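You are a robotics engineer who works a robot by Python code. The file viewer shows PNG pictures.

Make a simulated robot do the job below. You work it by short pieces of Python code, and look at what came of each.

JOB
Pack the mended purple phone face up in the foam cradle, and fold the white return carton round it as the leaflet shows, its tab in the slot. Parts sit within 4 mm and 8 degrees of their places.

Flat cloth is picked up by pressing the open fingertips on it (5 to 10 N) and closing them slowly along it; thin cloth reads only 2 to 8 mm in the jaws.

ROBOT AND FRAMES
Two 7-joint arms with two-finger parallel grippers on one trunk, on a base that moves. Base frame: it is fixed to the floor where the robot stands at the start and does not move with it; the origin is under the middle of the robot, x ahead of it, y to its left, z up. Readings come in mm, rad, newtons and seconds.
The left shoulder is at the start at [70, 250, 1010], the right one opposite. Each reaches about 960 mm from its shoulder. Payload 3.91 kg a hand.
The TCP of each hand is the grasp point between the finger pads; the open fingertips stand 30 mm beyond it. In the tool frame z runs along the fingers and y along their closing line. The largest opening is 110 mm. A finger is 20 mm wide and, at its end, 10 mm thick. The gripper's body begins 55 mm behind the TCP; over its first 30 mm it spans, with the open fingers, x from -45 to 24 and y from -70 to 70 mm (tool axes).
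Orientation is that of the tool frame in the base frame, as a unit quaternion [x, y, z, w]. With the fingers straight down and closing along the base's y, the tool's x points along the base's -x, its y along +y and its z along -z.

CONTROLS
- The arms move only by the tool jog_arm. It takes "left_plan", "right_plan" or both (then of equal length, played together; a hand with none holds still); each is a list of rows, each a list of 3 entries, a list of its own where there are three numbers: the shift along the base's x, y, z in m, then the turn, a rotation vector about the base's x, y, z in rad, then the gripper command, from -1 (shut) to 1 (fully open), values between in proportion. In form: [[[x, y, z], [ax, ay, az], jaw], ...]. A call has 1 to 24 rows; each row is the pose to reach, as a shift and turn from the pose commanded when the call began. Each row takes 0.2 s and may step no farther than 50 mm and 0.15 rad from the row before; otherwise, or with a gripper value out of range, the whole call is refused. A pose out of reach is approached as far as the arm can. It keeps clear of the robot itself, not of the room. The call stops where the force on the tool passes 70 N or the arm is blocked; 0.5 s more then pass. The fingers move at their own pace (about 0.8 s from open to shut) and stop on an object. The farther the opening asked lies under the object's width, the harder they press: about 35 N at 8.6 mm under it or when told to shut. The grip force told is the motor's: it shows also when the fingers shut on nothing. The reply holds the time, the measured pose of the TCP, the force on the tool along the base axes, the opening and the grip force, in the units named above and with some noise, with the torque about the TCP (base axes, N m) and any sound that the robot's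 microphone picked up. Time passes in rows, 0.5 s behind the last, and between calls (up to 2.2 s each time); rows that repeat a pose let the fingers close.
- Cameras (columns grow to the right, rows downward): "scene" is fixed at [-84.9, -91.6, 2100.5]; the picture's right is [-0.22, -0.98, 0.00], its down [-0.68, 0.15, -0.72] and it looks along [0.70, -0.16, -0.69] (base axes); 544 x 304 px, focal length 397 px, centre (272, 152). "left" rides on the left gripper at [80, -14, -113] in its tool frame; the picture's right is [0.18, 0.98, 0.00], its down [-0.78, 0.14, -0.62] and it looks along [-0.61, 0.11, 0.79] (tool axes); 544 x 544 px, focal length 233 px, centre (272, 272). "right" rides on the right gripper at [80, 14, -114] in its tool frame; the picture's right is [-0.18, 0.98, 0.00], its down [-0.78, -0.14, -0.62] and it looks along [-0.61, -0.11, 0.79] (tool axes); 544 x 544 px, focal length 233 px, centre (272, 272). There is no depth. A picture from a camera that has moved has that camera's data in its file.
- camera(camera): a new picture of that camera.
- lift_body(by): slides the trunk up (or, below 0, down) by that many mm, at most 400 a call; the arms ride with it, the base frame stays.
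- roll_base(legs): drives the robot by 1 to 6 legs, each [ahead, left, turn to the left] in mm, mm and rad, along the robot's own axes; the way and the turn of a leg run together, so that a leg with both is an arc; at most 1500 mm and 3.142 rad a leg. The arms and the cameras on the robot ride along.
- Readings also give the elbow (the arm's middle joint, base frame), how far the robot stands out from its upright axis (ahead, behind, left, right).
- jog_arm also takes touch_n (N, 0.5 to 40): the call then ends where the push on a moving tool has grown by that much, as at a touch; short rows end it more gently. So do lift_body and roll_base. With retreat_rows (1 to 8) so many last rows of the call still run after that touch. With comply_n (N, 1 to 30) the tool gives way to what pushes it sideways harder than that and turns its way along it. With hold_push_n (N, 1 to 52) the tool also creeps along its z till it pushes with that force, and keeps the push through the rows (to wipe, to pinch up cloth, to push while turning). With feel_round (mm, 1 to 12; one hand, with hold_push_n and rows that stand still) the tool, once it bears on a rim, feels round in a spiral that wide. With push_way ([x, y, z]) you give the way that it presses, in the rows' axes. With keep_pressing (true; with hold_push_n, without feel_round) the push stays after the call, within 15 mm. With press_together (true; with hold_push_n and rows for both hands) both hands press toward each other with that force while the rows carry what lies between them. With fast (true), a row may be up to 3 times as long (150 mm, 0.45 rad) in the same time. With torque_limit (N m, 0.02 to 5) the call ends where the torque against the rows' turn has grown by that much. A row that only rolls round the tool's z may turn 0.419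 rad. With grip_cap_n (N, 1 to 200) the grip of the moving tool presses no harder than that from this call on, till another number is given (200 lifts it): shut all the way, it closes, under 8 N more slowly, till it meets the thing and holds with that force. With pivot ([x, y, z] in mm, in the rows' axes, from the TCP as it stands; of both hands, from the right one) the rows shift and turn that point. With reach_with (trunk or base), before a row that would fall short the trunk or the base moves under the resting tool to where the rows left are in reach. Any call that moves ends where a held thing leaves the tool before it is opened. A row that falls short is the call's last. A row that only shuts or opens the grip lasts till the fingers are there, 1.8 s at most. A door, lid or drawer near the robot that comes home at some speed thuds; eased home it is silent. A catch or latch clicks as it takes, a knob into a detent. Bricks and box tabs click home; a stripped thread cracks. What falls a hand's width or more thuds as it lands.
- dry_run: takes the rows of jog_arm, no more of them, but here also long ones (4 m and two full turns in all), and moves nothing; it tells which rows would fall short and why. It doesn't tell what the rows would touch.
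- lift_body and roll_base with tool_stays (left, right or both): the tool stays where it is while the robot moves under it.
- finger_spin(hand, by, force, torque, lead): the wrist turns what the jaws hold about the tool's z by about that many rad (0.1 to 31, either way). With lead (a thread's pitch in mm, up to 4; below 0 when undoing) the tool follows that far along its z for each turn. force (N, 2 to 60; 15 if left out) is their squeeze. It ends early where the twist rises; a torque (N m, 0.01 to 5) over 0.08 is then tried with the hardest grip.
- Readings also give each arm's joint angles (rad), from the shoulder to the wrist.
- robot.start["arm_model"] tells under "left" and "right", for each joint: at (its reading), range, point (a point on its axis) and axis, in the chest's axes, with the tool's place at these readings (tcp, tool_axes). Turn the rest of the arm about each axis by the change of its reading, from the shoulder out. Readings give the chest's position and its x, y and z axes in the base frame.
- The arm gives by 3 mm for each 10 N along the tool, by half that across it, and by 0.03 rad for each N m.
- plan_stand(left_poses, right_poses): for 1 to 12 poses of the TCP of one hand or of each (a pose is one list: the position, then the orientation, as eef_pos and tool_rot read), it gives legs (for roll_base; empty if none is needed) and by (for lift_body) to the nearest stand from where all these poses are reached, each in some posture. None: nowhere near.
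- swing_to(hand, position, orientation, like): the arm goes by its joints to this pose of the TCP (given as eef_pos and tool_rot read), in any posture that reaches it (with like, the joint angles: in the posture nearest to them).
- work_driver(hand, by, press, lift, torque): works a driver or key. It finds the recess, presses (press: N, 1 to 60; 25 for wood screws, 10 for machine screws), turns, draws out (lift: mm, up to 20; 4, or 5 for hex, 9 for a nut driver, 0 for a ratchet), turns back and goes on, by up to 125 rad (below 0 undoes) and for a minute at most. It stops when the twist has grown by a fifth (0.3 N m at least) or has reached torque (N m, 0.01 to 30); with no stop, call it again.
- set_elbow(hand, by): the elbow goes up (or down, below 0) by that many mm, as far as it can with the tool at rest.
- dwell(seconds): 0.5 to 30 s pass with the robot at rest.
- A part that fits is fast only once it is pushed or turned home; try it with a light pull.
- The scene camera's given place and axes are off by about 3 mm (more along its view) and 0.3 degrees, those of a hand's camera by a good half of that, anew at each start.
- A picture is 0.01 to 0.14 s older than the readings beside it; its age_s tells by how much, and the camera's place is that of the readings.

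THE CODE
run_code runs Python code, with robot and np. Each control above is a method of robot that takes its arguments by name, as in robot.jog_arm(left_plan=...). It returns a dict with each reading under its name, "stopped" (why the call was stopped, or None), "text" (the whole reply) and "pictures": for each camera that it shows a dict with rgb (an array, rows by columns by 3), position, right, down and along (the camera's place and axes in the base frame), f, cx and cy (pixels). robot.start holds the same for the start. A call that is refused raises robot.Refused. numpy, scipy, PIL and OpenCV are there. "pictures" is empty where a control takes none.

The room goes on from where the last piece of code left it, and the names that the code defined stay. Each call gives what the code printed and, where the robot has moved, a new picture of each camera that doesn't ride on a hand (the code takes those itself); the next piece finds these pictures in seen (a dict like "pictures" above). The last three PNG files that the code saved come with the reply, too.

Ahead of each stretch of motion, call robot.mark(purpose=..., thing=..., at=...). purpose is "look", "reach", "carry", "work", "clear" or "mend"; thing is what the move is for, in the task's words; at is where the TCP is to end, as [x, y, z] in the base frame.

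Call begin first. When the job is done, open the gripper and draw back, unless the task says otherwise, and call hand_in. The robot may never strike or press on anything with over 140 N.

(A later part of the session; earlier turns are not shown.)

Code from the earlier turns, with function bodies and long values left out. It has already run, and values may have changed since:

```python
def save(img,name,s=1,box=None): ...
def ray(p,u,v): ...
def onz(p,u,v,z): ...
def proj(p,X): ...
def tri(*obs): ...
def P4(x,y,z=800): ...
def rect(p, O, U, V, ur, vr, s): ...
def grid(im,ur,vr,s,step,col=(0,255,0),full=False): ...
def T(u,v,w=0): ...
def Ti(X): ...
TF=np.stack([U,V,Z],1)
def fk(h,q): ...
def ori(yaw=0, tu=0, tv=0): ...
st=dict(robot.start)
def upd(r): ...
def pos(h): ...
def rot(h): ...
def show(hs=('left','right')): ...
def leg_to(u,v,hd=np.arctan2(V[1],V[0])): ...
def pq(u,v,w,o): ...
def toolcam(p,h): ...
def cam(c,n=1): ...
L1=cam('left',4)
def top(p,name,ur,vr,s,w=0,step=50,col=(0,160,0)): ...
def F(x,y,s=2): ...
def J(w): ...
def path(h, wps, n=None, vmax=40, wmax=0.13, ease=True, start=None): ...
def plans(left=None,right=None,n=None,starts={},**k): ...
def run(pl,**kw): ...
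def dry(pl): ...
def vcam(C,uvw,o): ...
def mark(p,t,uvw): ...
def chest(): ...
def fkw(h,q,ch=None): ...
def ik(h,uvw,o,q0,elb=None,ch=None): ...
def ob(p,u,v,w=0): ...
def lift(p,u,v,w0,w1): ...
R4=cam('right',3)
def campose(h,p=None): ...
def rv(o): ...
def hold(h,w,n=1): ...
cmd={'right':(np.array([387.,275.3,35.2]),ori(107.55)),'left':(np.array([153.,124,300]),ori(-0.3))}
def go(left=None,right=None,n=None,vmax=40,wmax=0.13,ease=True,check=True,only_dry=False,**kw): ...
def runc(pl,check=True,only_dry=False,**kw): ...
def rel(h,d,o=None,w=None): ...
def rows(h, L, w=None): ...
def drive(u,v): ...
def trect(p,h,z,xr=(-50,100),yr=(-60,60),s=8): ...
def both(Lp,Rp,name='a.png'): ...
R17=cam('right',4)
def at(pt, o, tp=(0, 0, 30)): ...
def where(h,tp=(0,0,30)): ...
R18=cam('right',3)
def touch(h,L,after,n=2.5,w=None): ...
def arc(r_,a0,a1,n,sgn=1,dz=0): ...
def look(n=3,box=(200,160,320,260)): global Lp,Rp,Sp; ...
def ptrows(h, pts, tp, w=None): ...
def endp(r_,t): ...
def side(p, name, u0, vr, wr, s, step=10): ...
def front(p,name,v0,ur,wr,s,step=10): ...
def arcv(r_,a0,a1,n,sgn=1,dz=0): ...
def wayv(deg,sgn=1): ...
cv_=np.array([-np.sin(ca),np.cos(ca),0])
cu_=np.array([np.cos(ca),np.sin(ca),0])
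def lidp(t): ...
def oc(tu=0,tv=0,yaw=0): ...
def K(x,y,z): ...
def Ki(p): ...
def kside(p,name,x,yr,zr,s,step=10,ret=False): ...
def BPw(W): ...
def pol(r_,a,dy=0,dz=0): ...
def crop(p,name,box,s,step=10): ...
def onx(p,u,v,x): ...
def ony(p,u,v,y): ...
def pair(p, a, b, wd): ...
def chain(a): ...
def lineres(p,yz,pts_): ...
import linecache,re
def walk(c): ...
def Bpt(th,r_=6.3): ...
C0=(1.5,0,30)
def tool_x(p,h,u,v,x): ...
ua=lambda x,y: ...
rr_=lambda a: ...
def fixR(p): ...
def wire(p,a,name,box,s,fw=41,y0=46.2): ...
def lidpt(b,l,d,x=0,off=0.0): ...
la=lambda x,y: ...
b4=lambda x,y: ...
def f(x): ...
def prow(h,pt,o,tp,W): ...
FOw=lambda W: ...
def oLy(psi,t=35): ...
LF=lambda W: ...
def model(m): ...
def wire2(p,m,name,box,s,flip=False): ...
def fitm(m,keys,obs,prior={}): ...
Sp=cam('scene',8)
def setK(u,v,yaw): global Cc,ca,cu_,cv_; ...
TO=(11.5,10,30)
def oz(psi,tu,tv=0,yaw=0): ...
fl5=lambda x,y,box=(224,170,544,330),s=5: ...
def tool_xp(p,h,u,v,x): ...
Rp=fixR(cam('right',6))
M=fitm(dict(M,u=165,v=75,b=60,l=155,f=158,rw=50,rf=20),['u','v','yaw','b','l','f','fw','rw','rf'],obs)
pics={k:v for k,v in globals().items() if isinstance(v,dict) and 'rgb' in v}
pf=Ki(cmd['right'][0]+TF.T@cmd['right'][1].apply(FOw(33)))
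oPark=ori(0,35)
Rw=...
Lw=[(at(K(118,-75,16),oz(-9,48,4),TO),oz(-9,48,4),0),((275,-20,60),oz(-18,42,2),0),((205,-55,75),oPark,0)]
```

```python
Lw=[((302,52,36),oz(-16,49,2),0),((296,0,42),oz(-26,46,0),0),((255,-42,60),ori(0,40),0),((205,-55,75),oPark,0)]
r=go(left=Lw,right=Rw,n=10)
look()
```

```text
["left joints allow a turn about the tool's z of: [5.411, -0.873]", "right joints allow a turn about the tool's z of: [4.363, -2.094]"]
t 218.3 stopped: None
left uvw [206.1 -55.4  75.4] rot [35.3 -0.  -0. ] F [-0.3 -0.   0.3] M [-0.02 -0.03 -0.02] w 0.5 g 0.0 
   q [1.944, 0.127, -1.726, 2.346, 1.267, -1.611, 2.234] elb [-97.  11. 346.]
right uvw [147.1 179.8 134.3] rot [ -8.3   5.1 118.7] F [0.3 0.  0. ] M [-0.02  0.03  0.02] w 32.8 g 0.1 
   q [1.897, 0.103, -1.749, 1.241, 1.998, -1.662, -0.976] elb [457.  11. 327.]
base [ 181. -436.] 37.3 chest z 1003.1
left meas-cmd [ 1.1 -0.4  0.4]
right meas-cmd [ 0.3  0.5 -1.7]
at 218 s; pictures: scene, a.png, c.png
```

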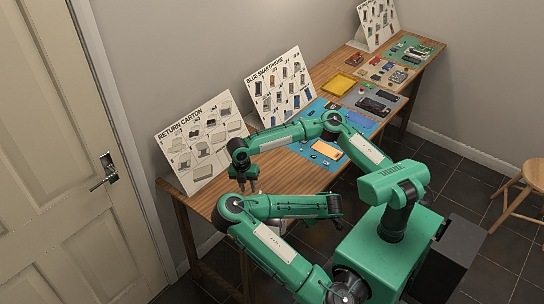

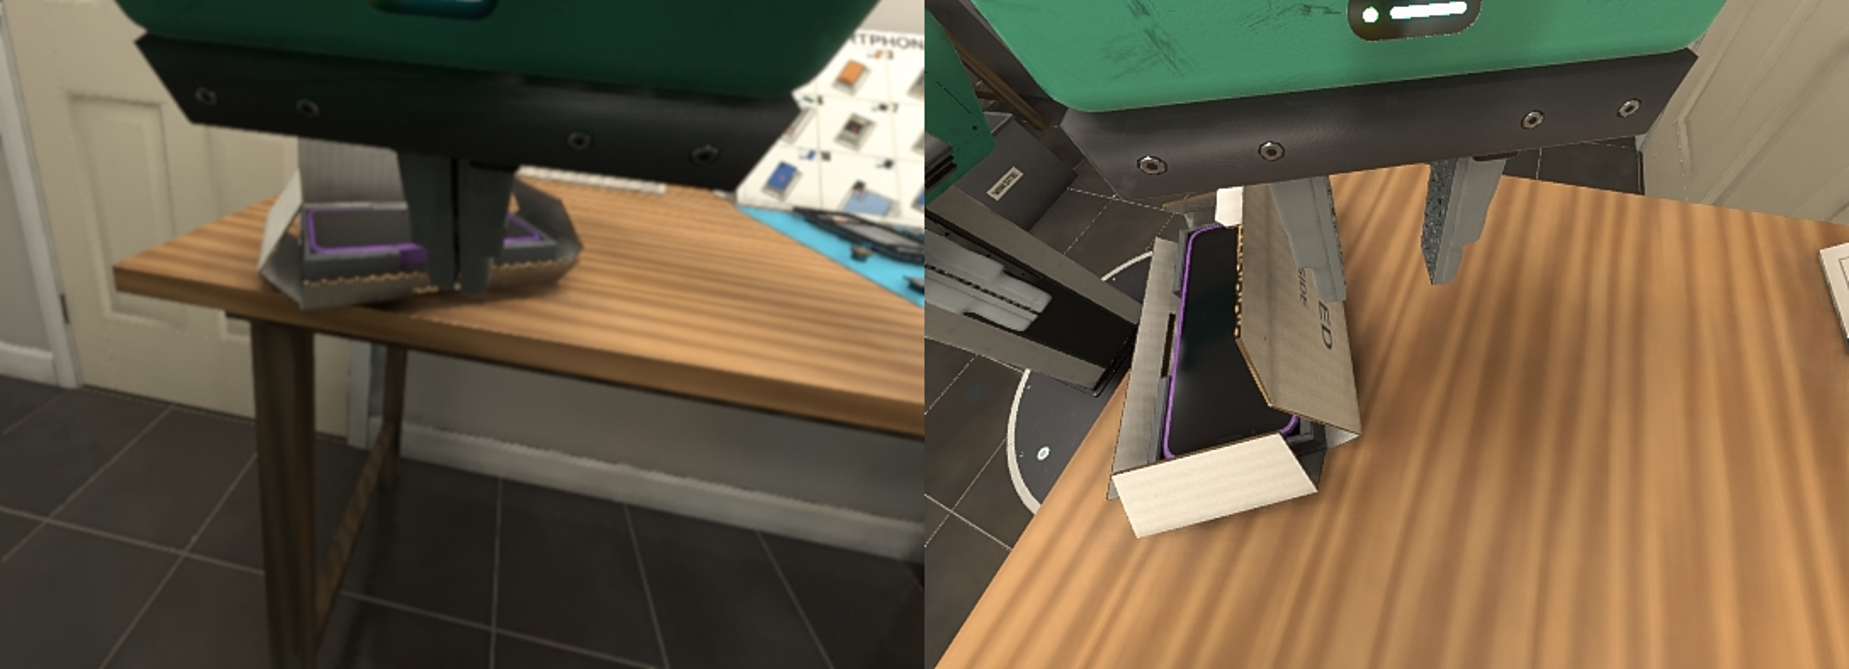

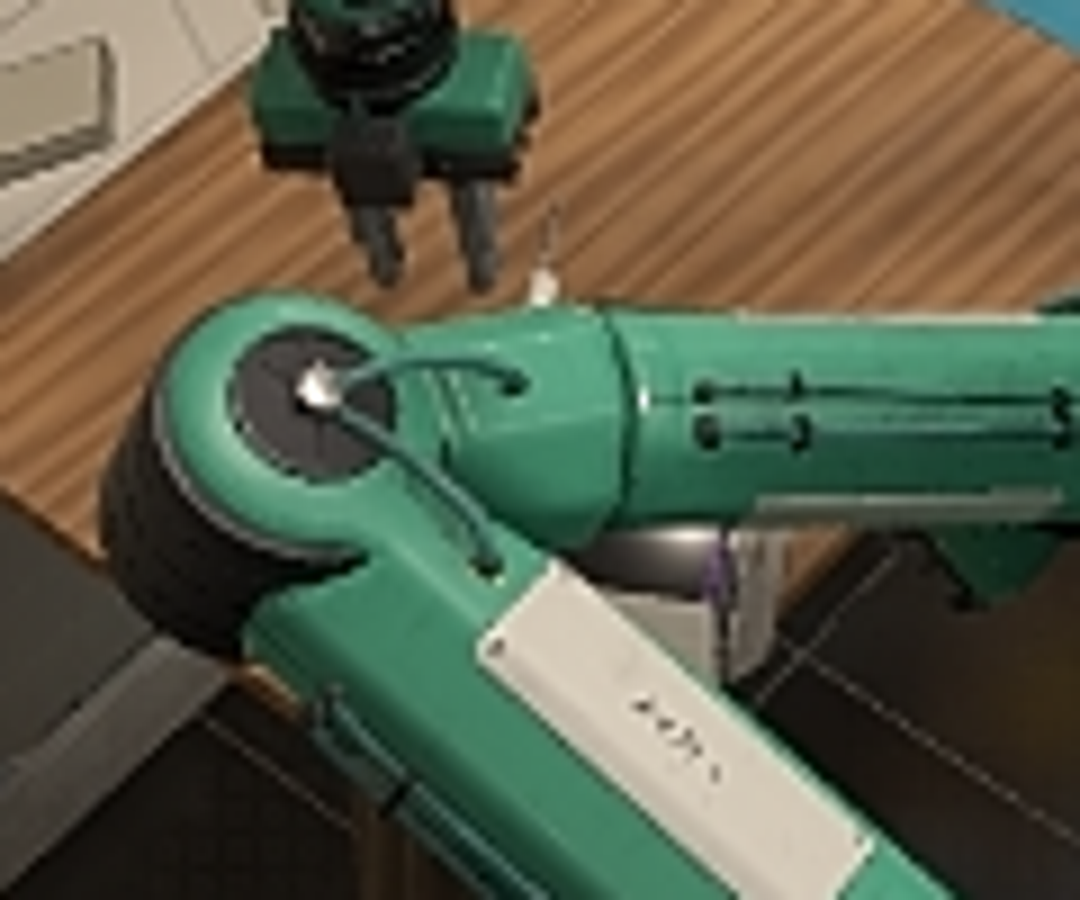

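```python
Lp=cam('left',8);Rp=fixR(cam('right',6))
obs=[(Rp,'HR',ua(1360,434)),(Rp,'CR',ua(1270,405)),(Rp,'ER',ua(1236,337)),(Rp,('ER','EL'),ua(1241,228)),(Rp,'WbR',ua(1317,491)),(Rp,'WfR',ua(1138,538)),(Rp,'TbR',ua(1279,432)),(Rp,'TfR',ua(1112,475)),(Rp,'B0R',ua(1325,449)),(Rp,'F1R',ua(1107,499)),(Rp,'F1L',ua(1155,237)),
(Lp,'F0L',la(303,308)),(Lp,'WfL',la(259,272)),(Lp,'WfR',la(583,247)),(Lp,'TfR',la(558,198)),(Lp,'TfL',la(301,203)),(Lp,'F1L',la(303,287)),(Lp,('HL','CL'),la(298,142)),(Sp,'ER',(200+560/9,160+200/9))]
M=fitm(dict(M,b=35,l=105,f=108,rw=50,lw=50,rf=60,lf=60),['u','v','yaw','b','l','f','fw','rw','rf','lw','lf'],obs)
wire2(Lp,M,'a.png',(170,170,430,330),6,True);wire2(Rp,M,'b.png',(250,50,480,300),5,True)
for k in('WfR','TbR','TbL','HR','ER','tR','F0R','F0L'): print(k,Ti(model(M)[k]).round(1),Ki(Ti(model(M)[k])).round(1))
```

```text
{'u': 168.5, 'v': 69.7, 'yaw': 30.4, 'b': 44.7, 'l': 97.1, 'f': 93.7, 't': 87.0, 'fw': 48.5, 'rw': 48.5, 'rf': 57.0, 'lw': 43.7, 'lf': 58.4} [ 0.2  0.6  0.4  1.5 -0.6 -1.6  0.5 -0.8  0.9  0.4  0.8  4.  -1.5 -4.
  0.4 -2.2  0.4  2.5 -0.4  1.2  0.4 -0.1  1.8  0.7 -0.5 -1.   0.2 -0.8
  0.6 -0.4  0.8 -0.3  0.8 -0.2 -1.5 -1.4]
WfR [278.   82.3  22.7] [102.2 -41.1  22.7]
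TbR [219.  139.9  56.3] [79.8 38.3 56.3]
TbL [80.5 58.7 55.1] [-80.7  37.2  55.1]
HR [204.6 170.   23. ] [82.4 71.5 23. ]
ER [199.1 151.7 137.7] [ 68.5  58.5 137.7]
tR [160.2 117.6 137.6] [ 17.8  48.5 137.6]
F0R [262.5  71.2   1.2] [ 83.2 -42.9   1.2]
F0L [121.3 -11.5   1.2] [-80.4 -44.    1.2]
at 218 s; pictures: a.png, b.png
```

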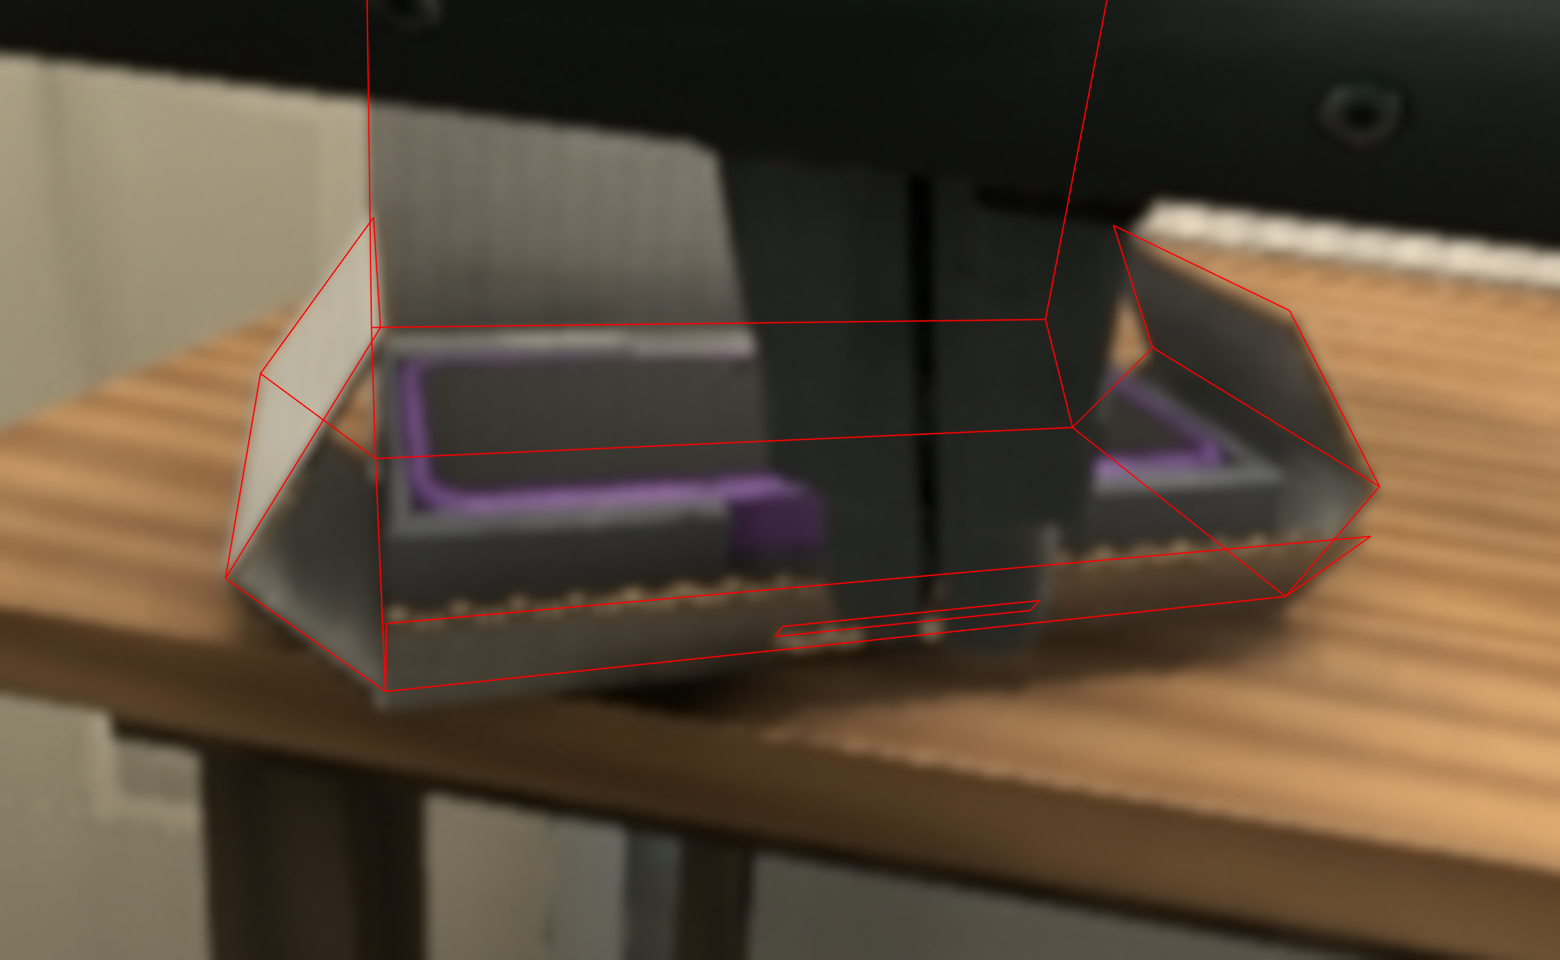

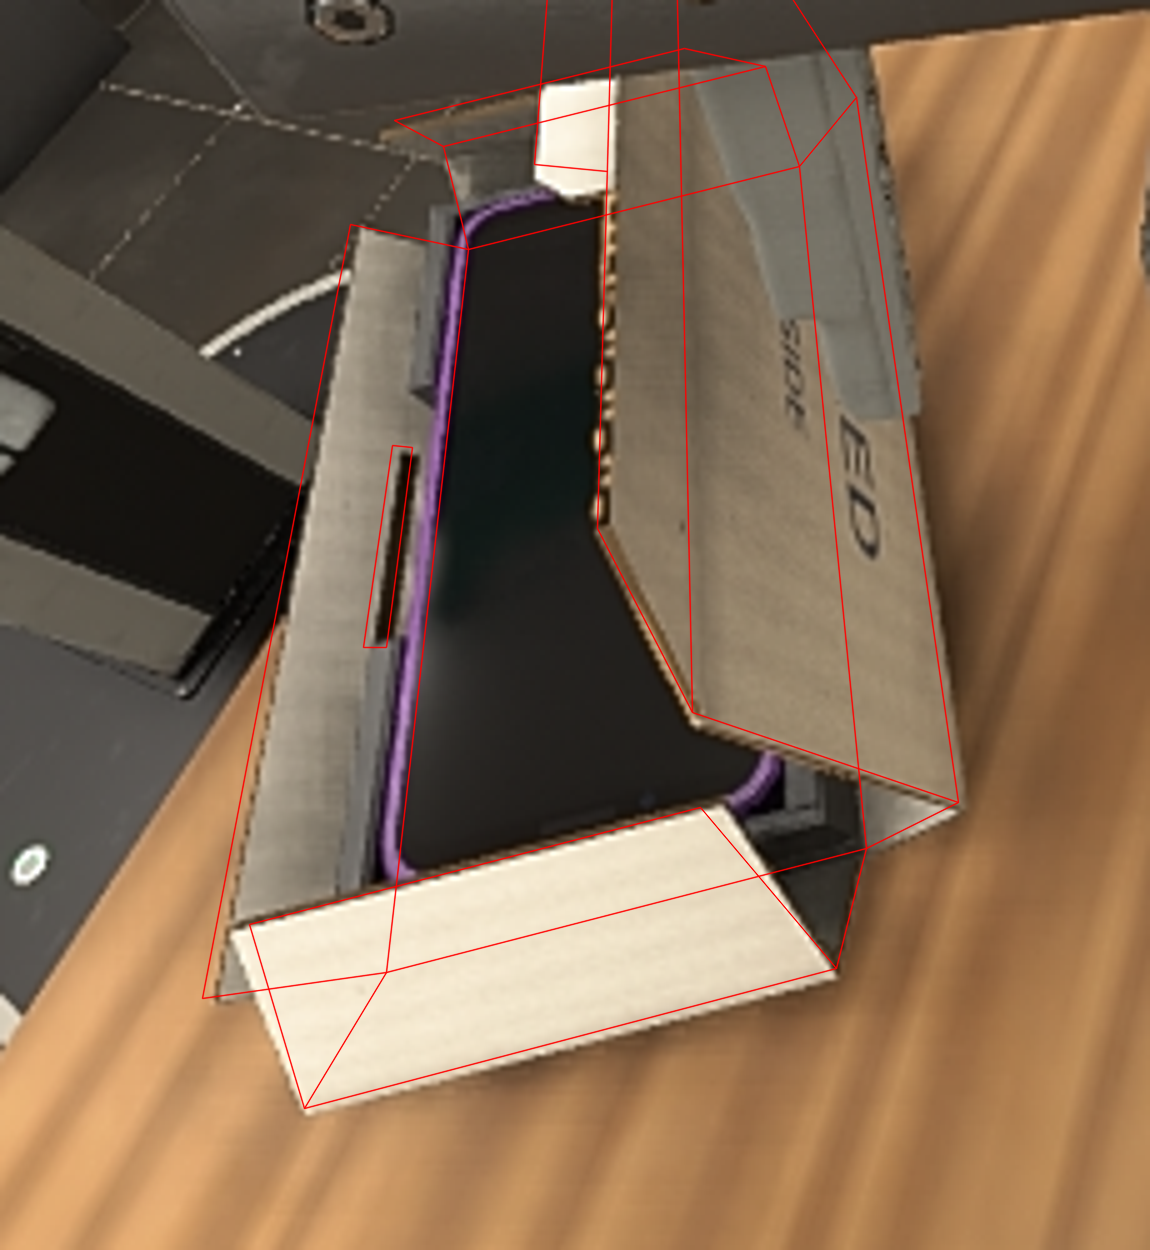

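```python
setK(168.5,69.7,30.4)
BO=lambda W:(1.5,-(W/2+10),30)
oV=oc(0,0,90)
Rw=[(at(K(40,76,140),oc(-3,0,90),FOw(33)),oc(-3,0,90),33),(at(K(42,85,152),oV,BO(33)),oV,33),(at(K(42,47,147),oV,BO(33)),oV,33),(at(K(42,46,126),oV,BO(33)),oV,33)]
Rw+=[(at(pol(122,a)+cu_*42,oV,BO(33)),oV,33) for a in(80,65,50)]
Rw+=[(at(K(38,80,100),oV,BO(33)),oV,45),(at(K(15,-2,85),oV,C0),oV,82),(at(K(0,-2,52),oV,C0),oV,82)]
mark('mend','foam cradle with the phone',Rw[-1][0])
r=go(right=Rw,vmax=32)
look();Rp=fixR(cam('right',6))
def ktop(p,name,z,xr,yr,s,step=10):
    save(grid(rect(p,T(*K(0,0,z)),TF@cu_,TF@cv_,xr,yr,s),xr,yr,s,step,(0,200,0)),name)
ktop(Rp,'b.png',26,(-90,120),(-80,80),6)
```

```text
["right joints allow a turn about the tool's z of: [4.189, -2.269]"]
t 221.7 stopped: None
right uvw [168.2  66.9  80.5] rot [  0.    0.  120.4] F [0.3 0.1 0.6] M [ 0.04 -0.    0.01] w 81.8 g 0.0 
   q [1.908, 0.288, -1.77, 1.806, 1.861, -1.403, -0.646] elb [527.   2. 324.]
base [ 181. -436.] 37.3 chest z 1002.6
right meas-cmd [ 0.  -0.3 -1.5]
at 222 s; pictures: scene, a.png, c.png, b.png
```

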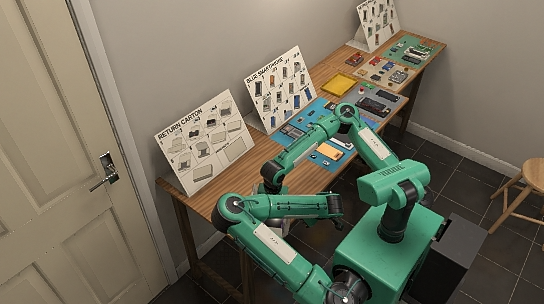

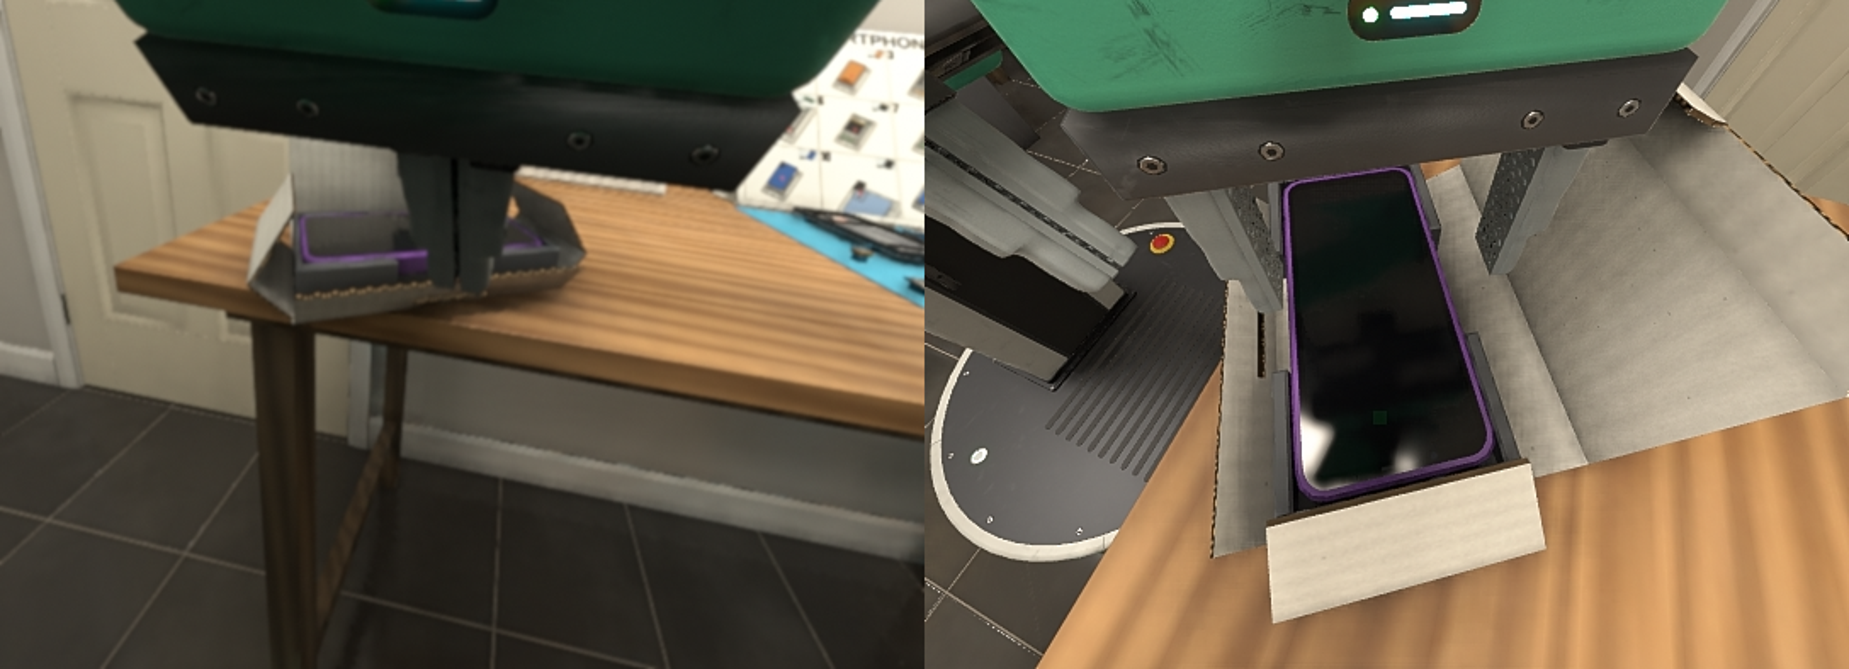

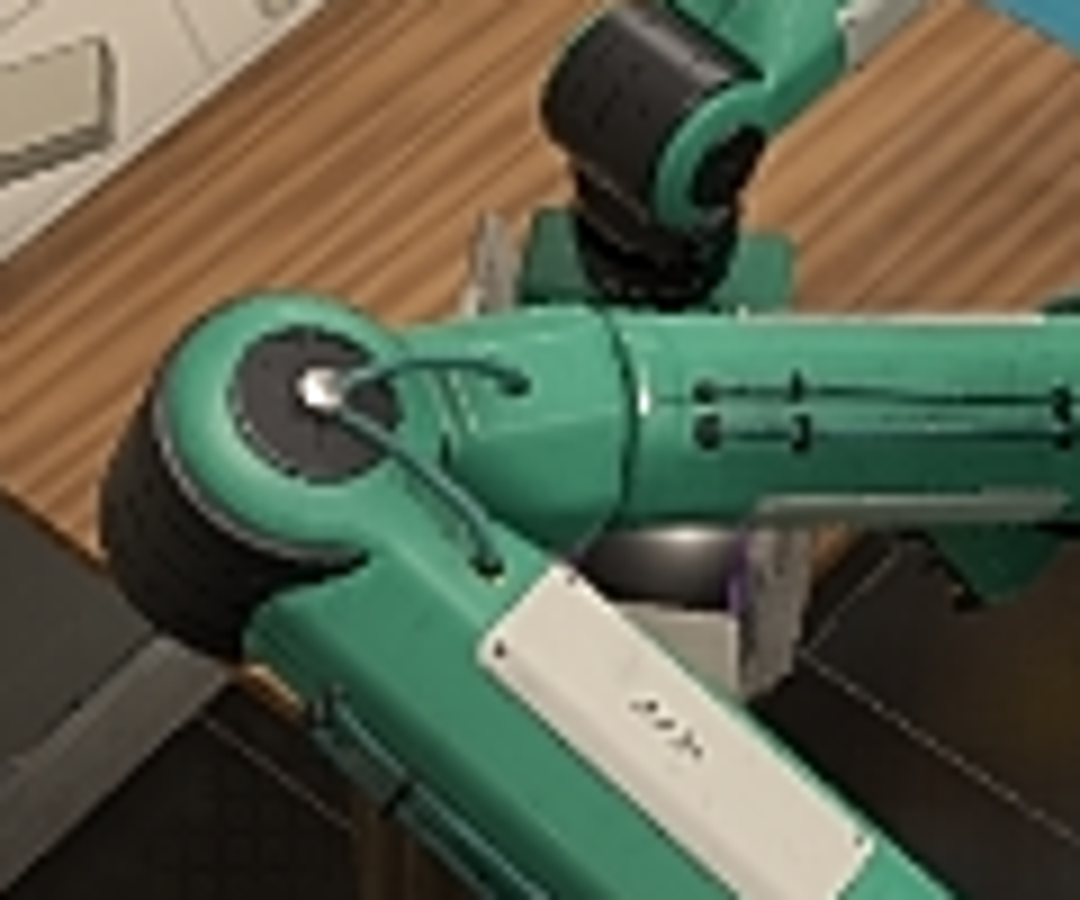

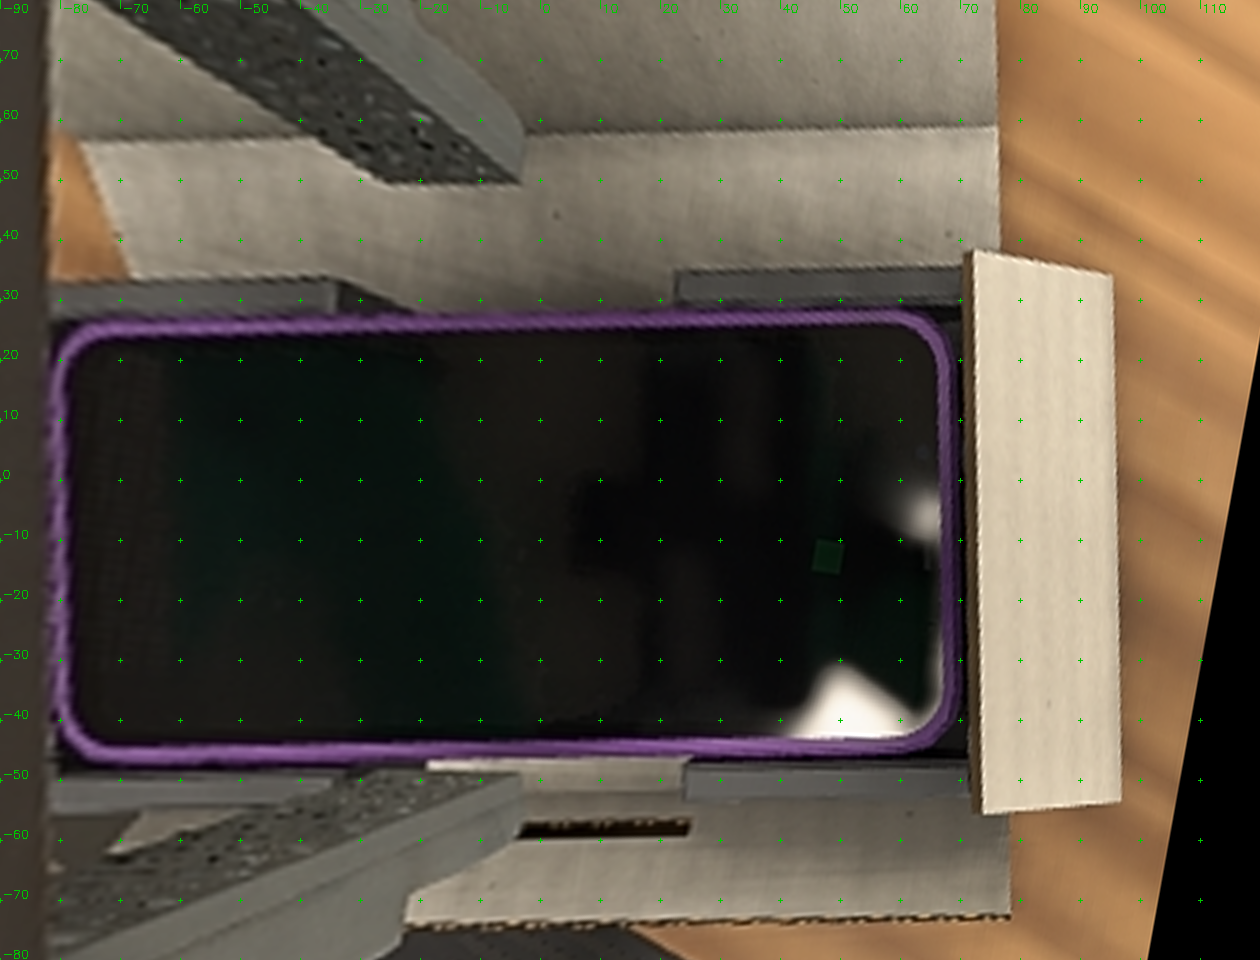

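```python
pc=K(-5.5,-9.6,0);setK(pc[0],pc[1],31.4);oV=oc(0,0,90)
mark('mend','foam cradle with the phone',at(K(0,0,8.5),oV,C0))
r=runc({'right':ptrows('right',[(K(2,3,49),oV,82),(K(0,0,41),),(K(0,0,33),),(K(0,0,31),)],C0)})
print(Ki(where('right',C0)).round(1))
Rp=fixR(cam('right',6));ktop(Rp,'b.png',26,(-90,120),(-80,80),6)
```

```text
["right joints allow a turn about the tool's z of: [4.189, -2.269]"]
t 222.9 stopped: None
right uvw [167.2  57.3  59.1] rot [  0.    0.  121.5] F [-0.7  0.2  0.4] M [-0.01 -0.01  0.  ] w 81.8 g 0.0 
   q [1.88, 0.288, -1.784, 1.841, 1.824, -1.379, -0.63] elb [530.   3. 317.]
base [ 181. -436.] 37.3 chest z 1002.6
right meas-cmd [-0.2 -0.5 -1.9]
[-0.4 -0.3 29.1]
at 223 s; pictures: scene, b.png
```

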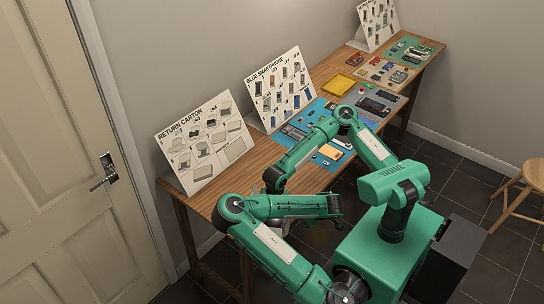

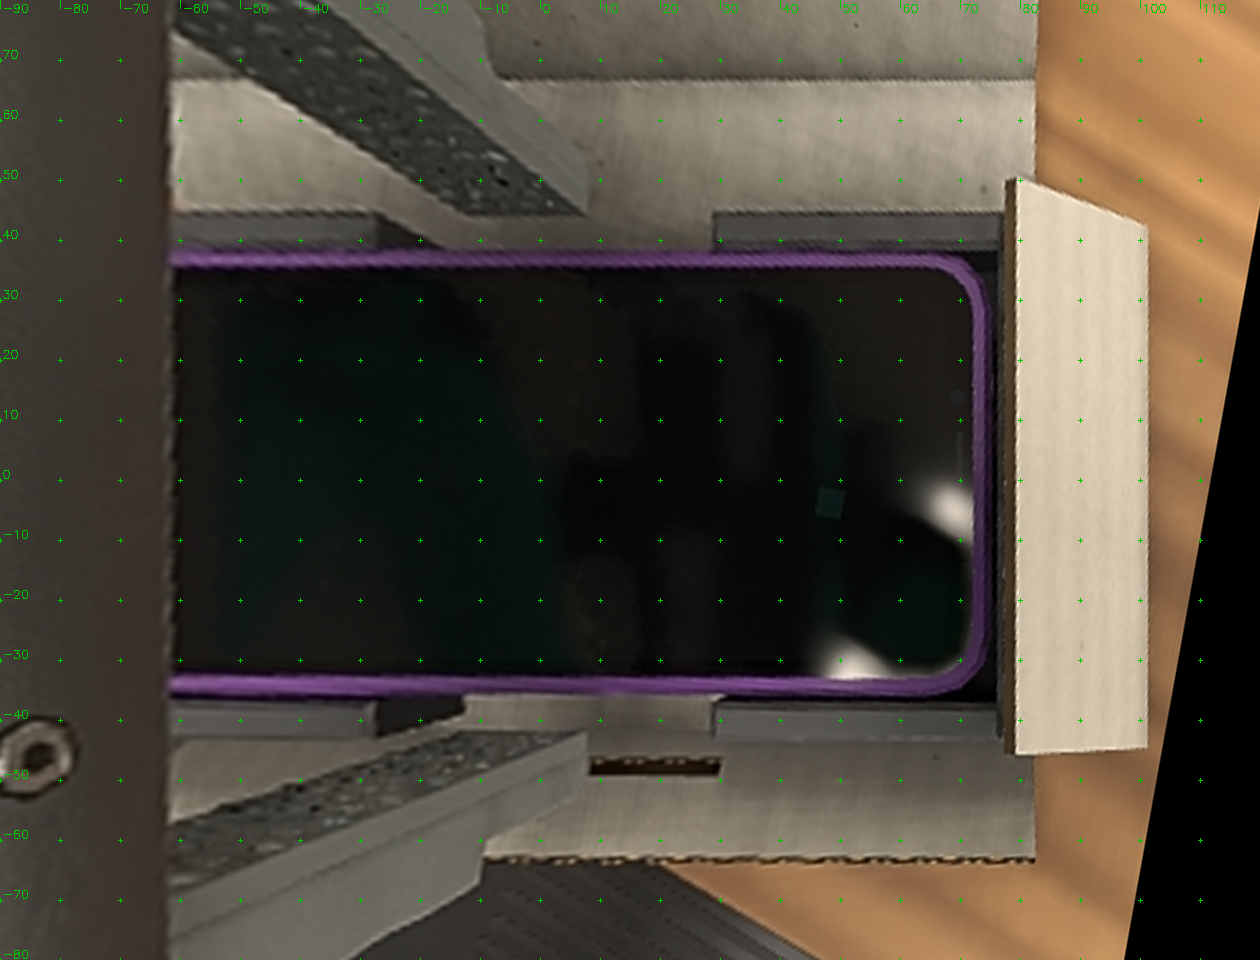

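```python
r=runc({'right':ptrows('right',[(K(0.3,0.5,26),oV,82),(K(0.5,0.7,17),),(K(0.5,0.7,11.5),),(K(0.5,0.7,10.5),),(K(0.5,0.7,10.5),None,60)],C0)},grip_cap_n=16)
print(Ki(where('right',C0)).round(1))
if 70<st['right_grip_width']<79:
    mark('mend','white return carton',at((170,108,9.5),ori(90),C0))
    go(right=[(at((170,108,9.3),ori(90),C0),ori(90),None)],vmax=14,wmax=0.1)
look();Rp=fixR(cam('right',6));setK(170,108,0);ktop(Rp,'b.png',26,(-90,120),(-80,80),6)
```

```text
["right joints allow a turn about the tool's z of: [4.189, -2.269]"]
t 224.6 stopped: None
right uvw [167.3  58.2  39.4] rot [ -0.1   0.2 121.3] F [ 0.8 -0.5  0.1] M [ 0.05 -0.01  0.04] w 73.5 g 13.5 
   q [1.861, 0.281, -1.817, 1.841, 1.799, -1.344, -0.627] elb [529.   9. 308.]
base [ 181. -436.] 37.3 chest z 1002.8
right meas-cmd [-0.1 -0.5 -1.1]
[0.1 0.2 9.4]
["right joints allow a turn about the tool's z of: [3.665, -2.793]"]
t 226.4 stopped: None
right uvw [170.  106.2  40.1] rot [-0.1  0.2 90.1] F [ 0.9 -0.8  3.6] M [ 0.02 -0.    0.18] w 73.4 g 13.4 
   q [1.864, 0.26, -1.854, 1.696, 1.831, -1.337, -0.213] elb [516.  11. 309.]
base [ 181. -436.] 37.3 chest z 1003.5
right meas-cmd [ 1.5 -1.8  0.8]
at 226 s; pictures: scene, a.png, c.png, b.png
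```

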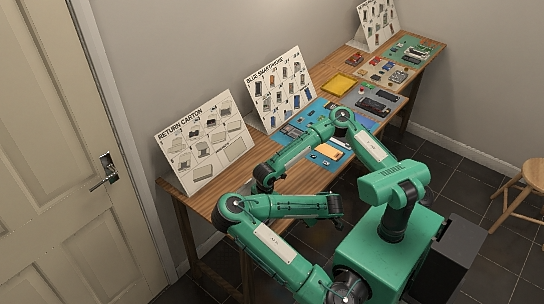

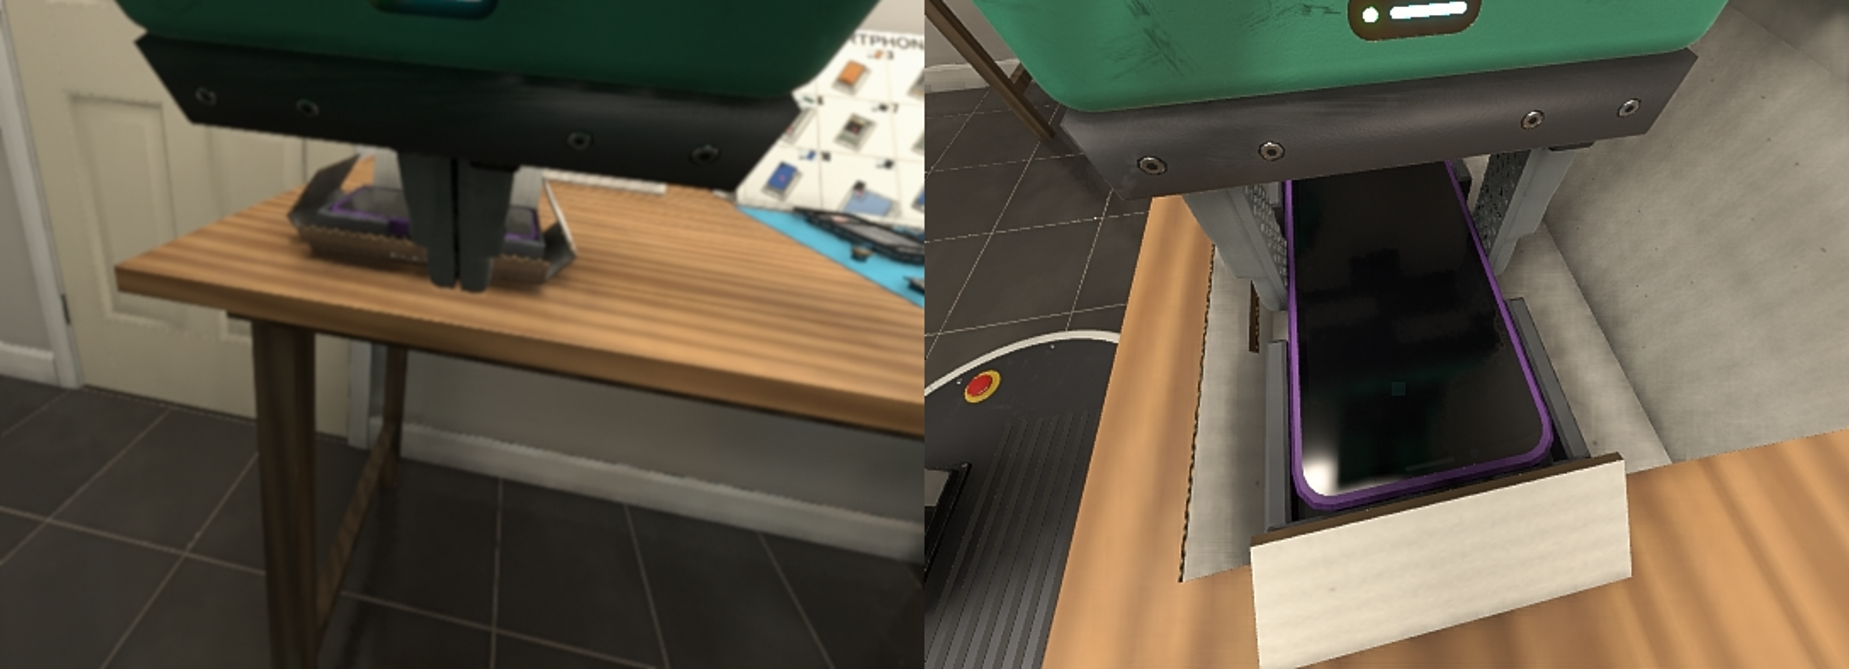

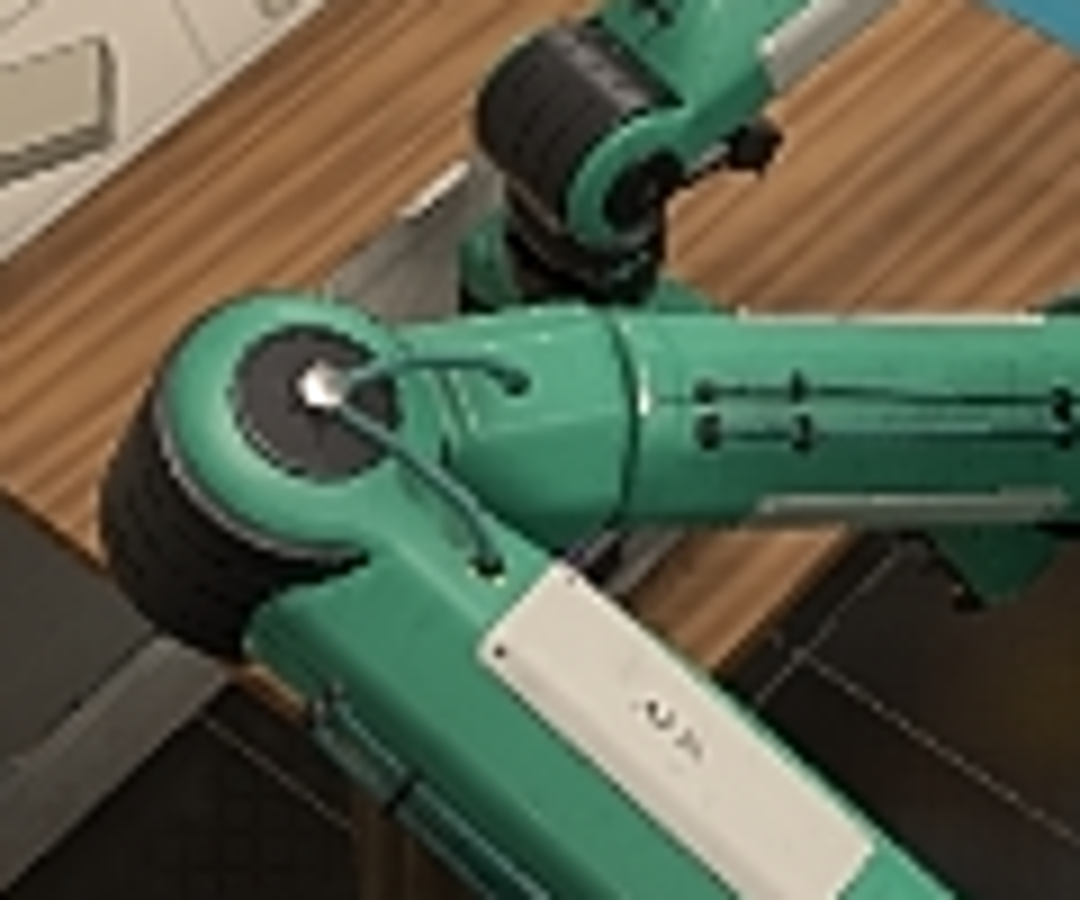

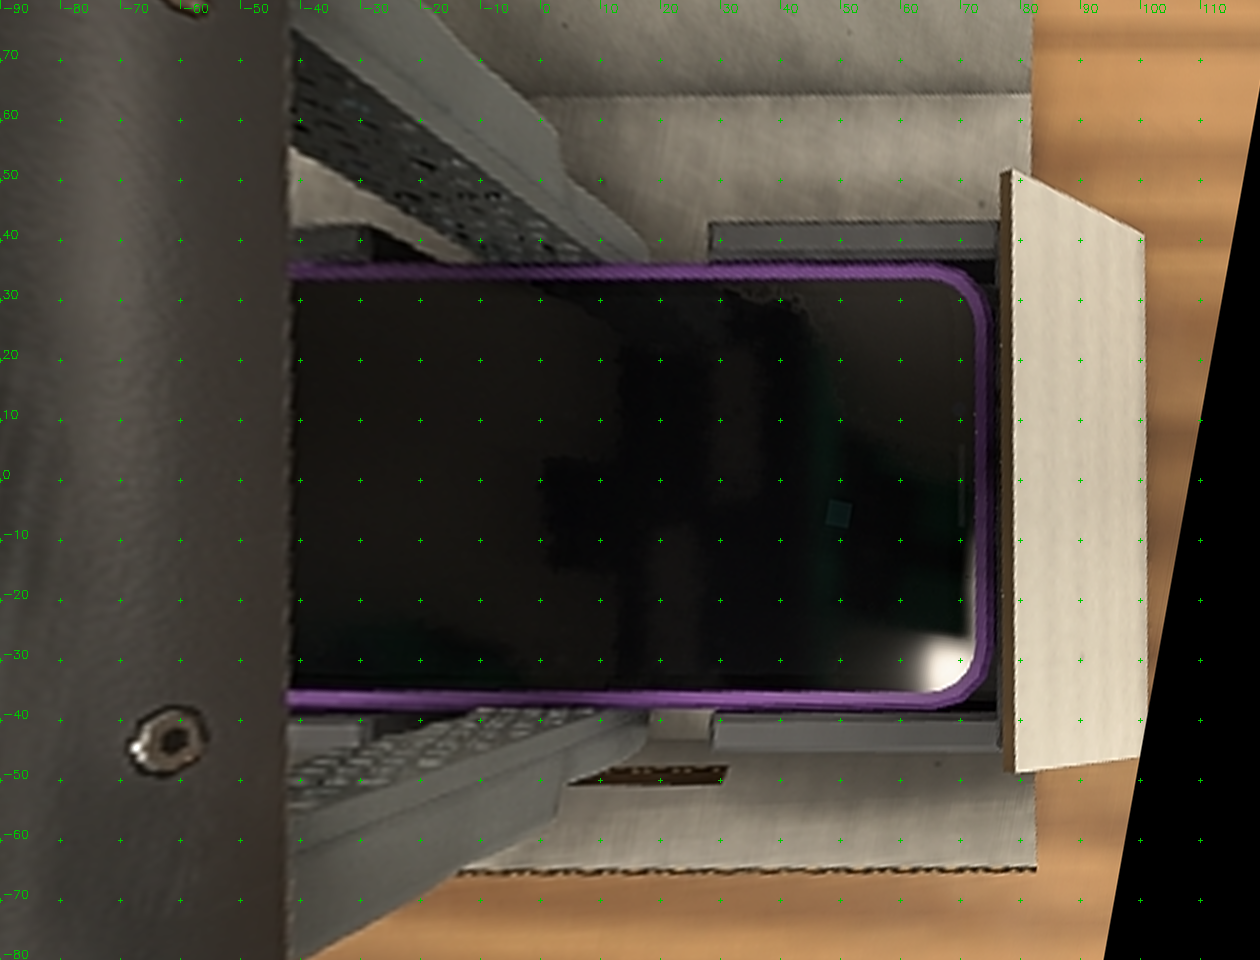

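```python
setK(170,107,0.3)
LBc=(1.5-79,0,38)
pts=[(K(x,0,z),oc(0,-p_,90)) for x,z,p_ in[(-79,5,1.5),(-79,8,8),(-79,9,15.5),(-77,13,21.5),(-68,27,22),(-62,35,22)]]
mark('mend','foam cradle with the phone',at(K(165,0,2),oc(0,0,90),LBc))
r=runc({'right':ptrows('right',pts,LBc)})
look()
```

```text
["right joints allow a turn about the tool's z of: [3.491, -2.793]"]
t 228.0 stopped: None
right uvw [166.4 105.7  98.4] rot [-17.2 -17.5  89. ] F [ 0.6  0.  -1.5] M [-0.01  0.03  0.02] w 73.4 g 14.1 
   q [1.998, 0.065, -1.902, 1.539, 1.925, -1.684, -0.232] elb [440.   3. 366.]
base [ 181. -436.] 37.3 chest z 1003.4
right meas-cmd [ 0.7 -1.3 -0.9]
at 228 s; pictures: scene, a.png, c.png
```

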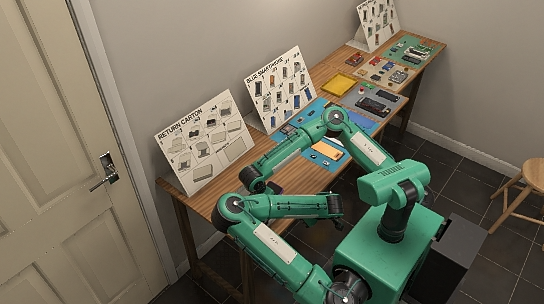

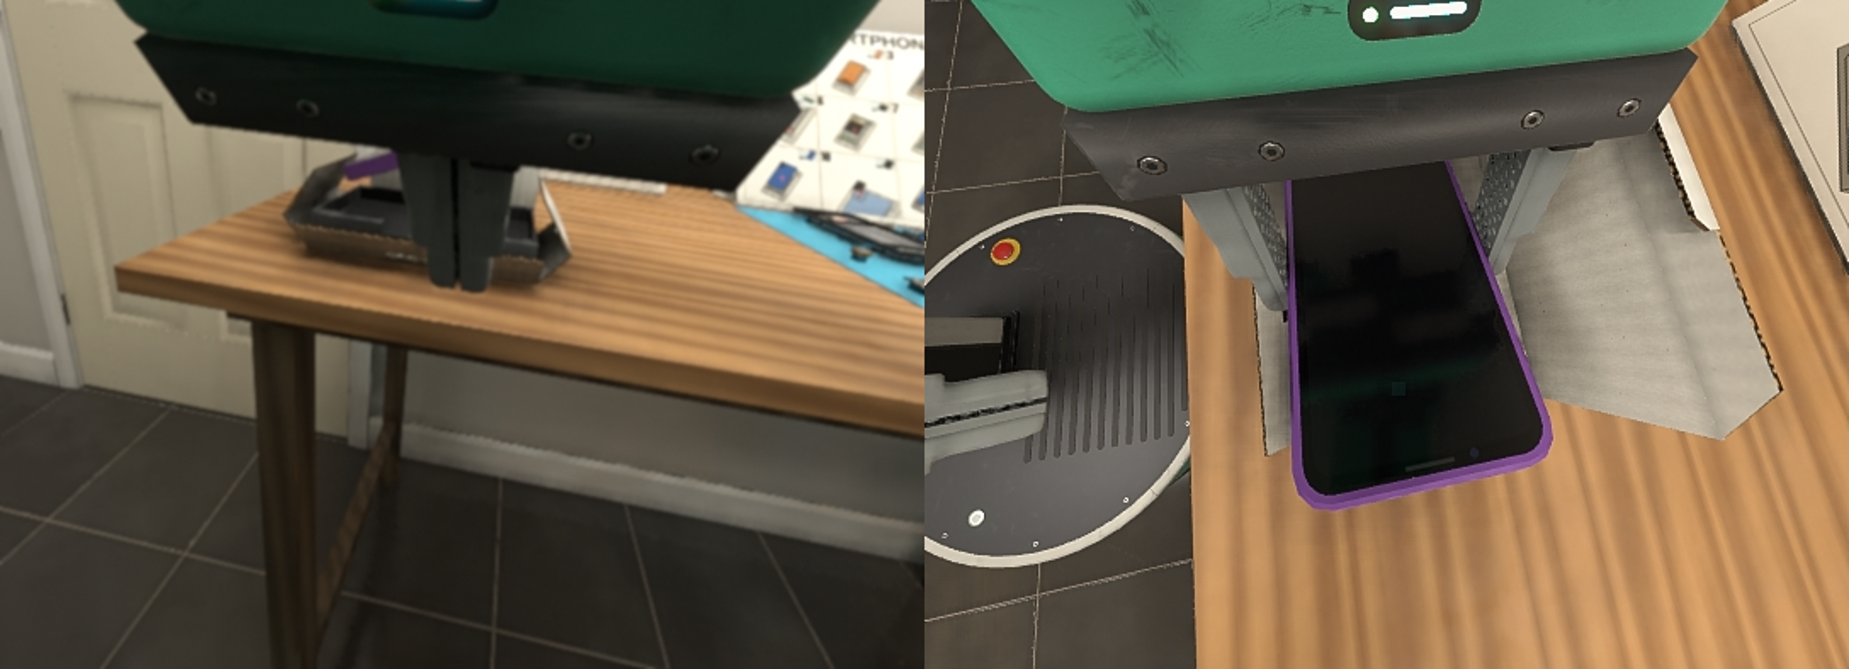

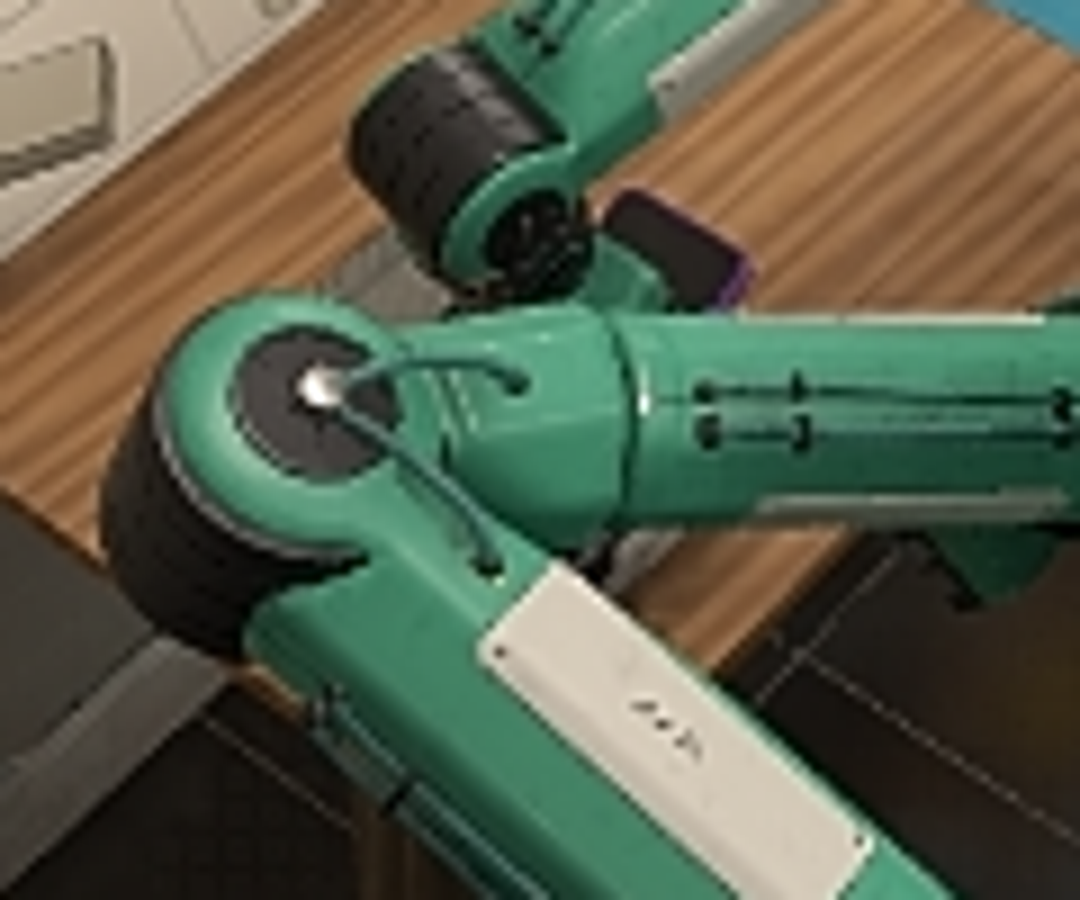

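```python
PH=np.array([425.,95.])
mark('mend','purple phone',at((*PH,1),ori(90),C0))
go(right=[(at(K(-35,0,58),oc(0,-15,90),LBc),oc(0,-15,90),None),(at(K(30,-3,66),oc(0,-6,90),LBc),oc(0,-6,90),None),(at(K(125,-8,58),ori(90),LBc),ori(90),None),(at((*PH,22),ori(90),C0),ori(90),None),(at((*PH,7),ori(90),C0),ori(90),None)],vmax=36)
touch('right',[(0,0,-z) for z in(1.5,3,4,5,6,7,8,9)],[(0,0,0.5)],n=2.5)
look()
```

```text
["right joints allow a turn about the tool's z of: [3.665, -2.443]"]
t 230.9 stopped: None
right uvw [424.2  96.6  37.3] rot [ 0.1 -0.  90.2] F [ 1.2 -0.6 -2.4] M [ 0.01 -0.01  0.  ] w 73.4 g 13.2 
   q [1.92, 0.869, -1.937, 1.972, 1.737, -1.395, -0.534] elb [ 724. -109.  289.]
base [ 181. -436.] 37.3 chest z 1003.9
right meas-cmd [0.7 1.6 0.3]
["right joints allow a turn about the tool's z of: [3.491, -2.443]", 'a touch in row 8; it went on from row 9']
t 233.2 stopped: None
right uvw [422.6  94.7  29.3] rot [ 0.1 -0.  90.2] F [-0.4  0.6 -1.7] M [-0.02 -0.02  0.01] w 73.4 g 14.0 
   q [1.908, 0.871, -1.941, 1.976, 1.724, -1.386, -0.531] elb [ 727. -109.  288.]
base [ 181. -436.] 37.3 chest z 1003.8
tip [422.6  94.8  -0.7]
at 233 s; pictures: scene, a.png, c.png
```

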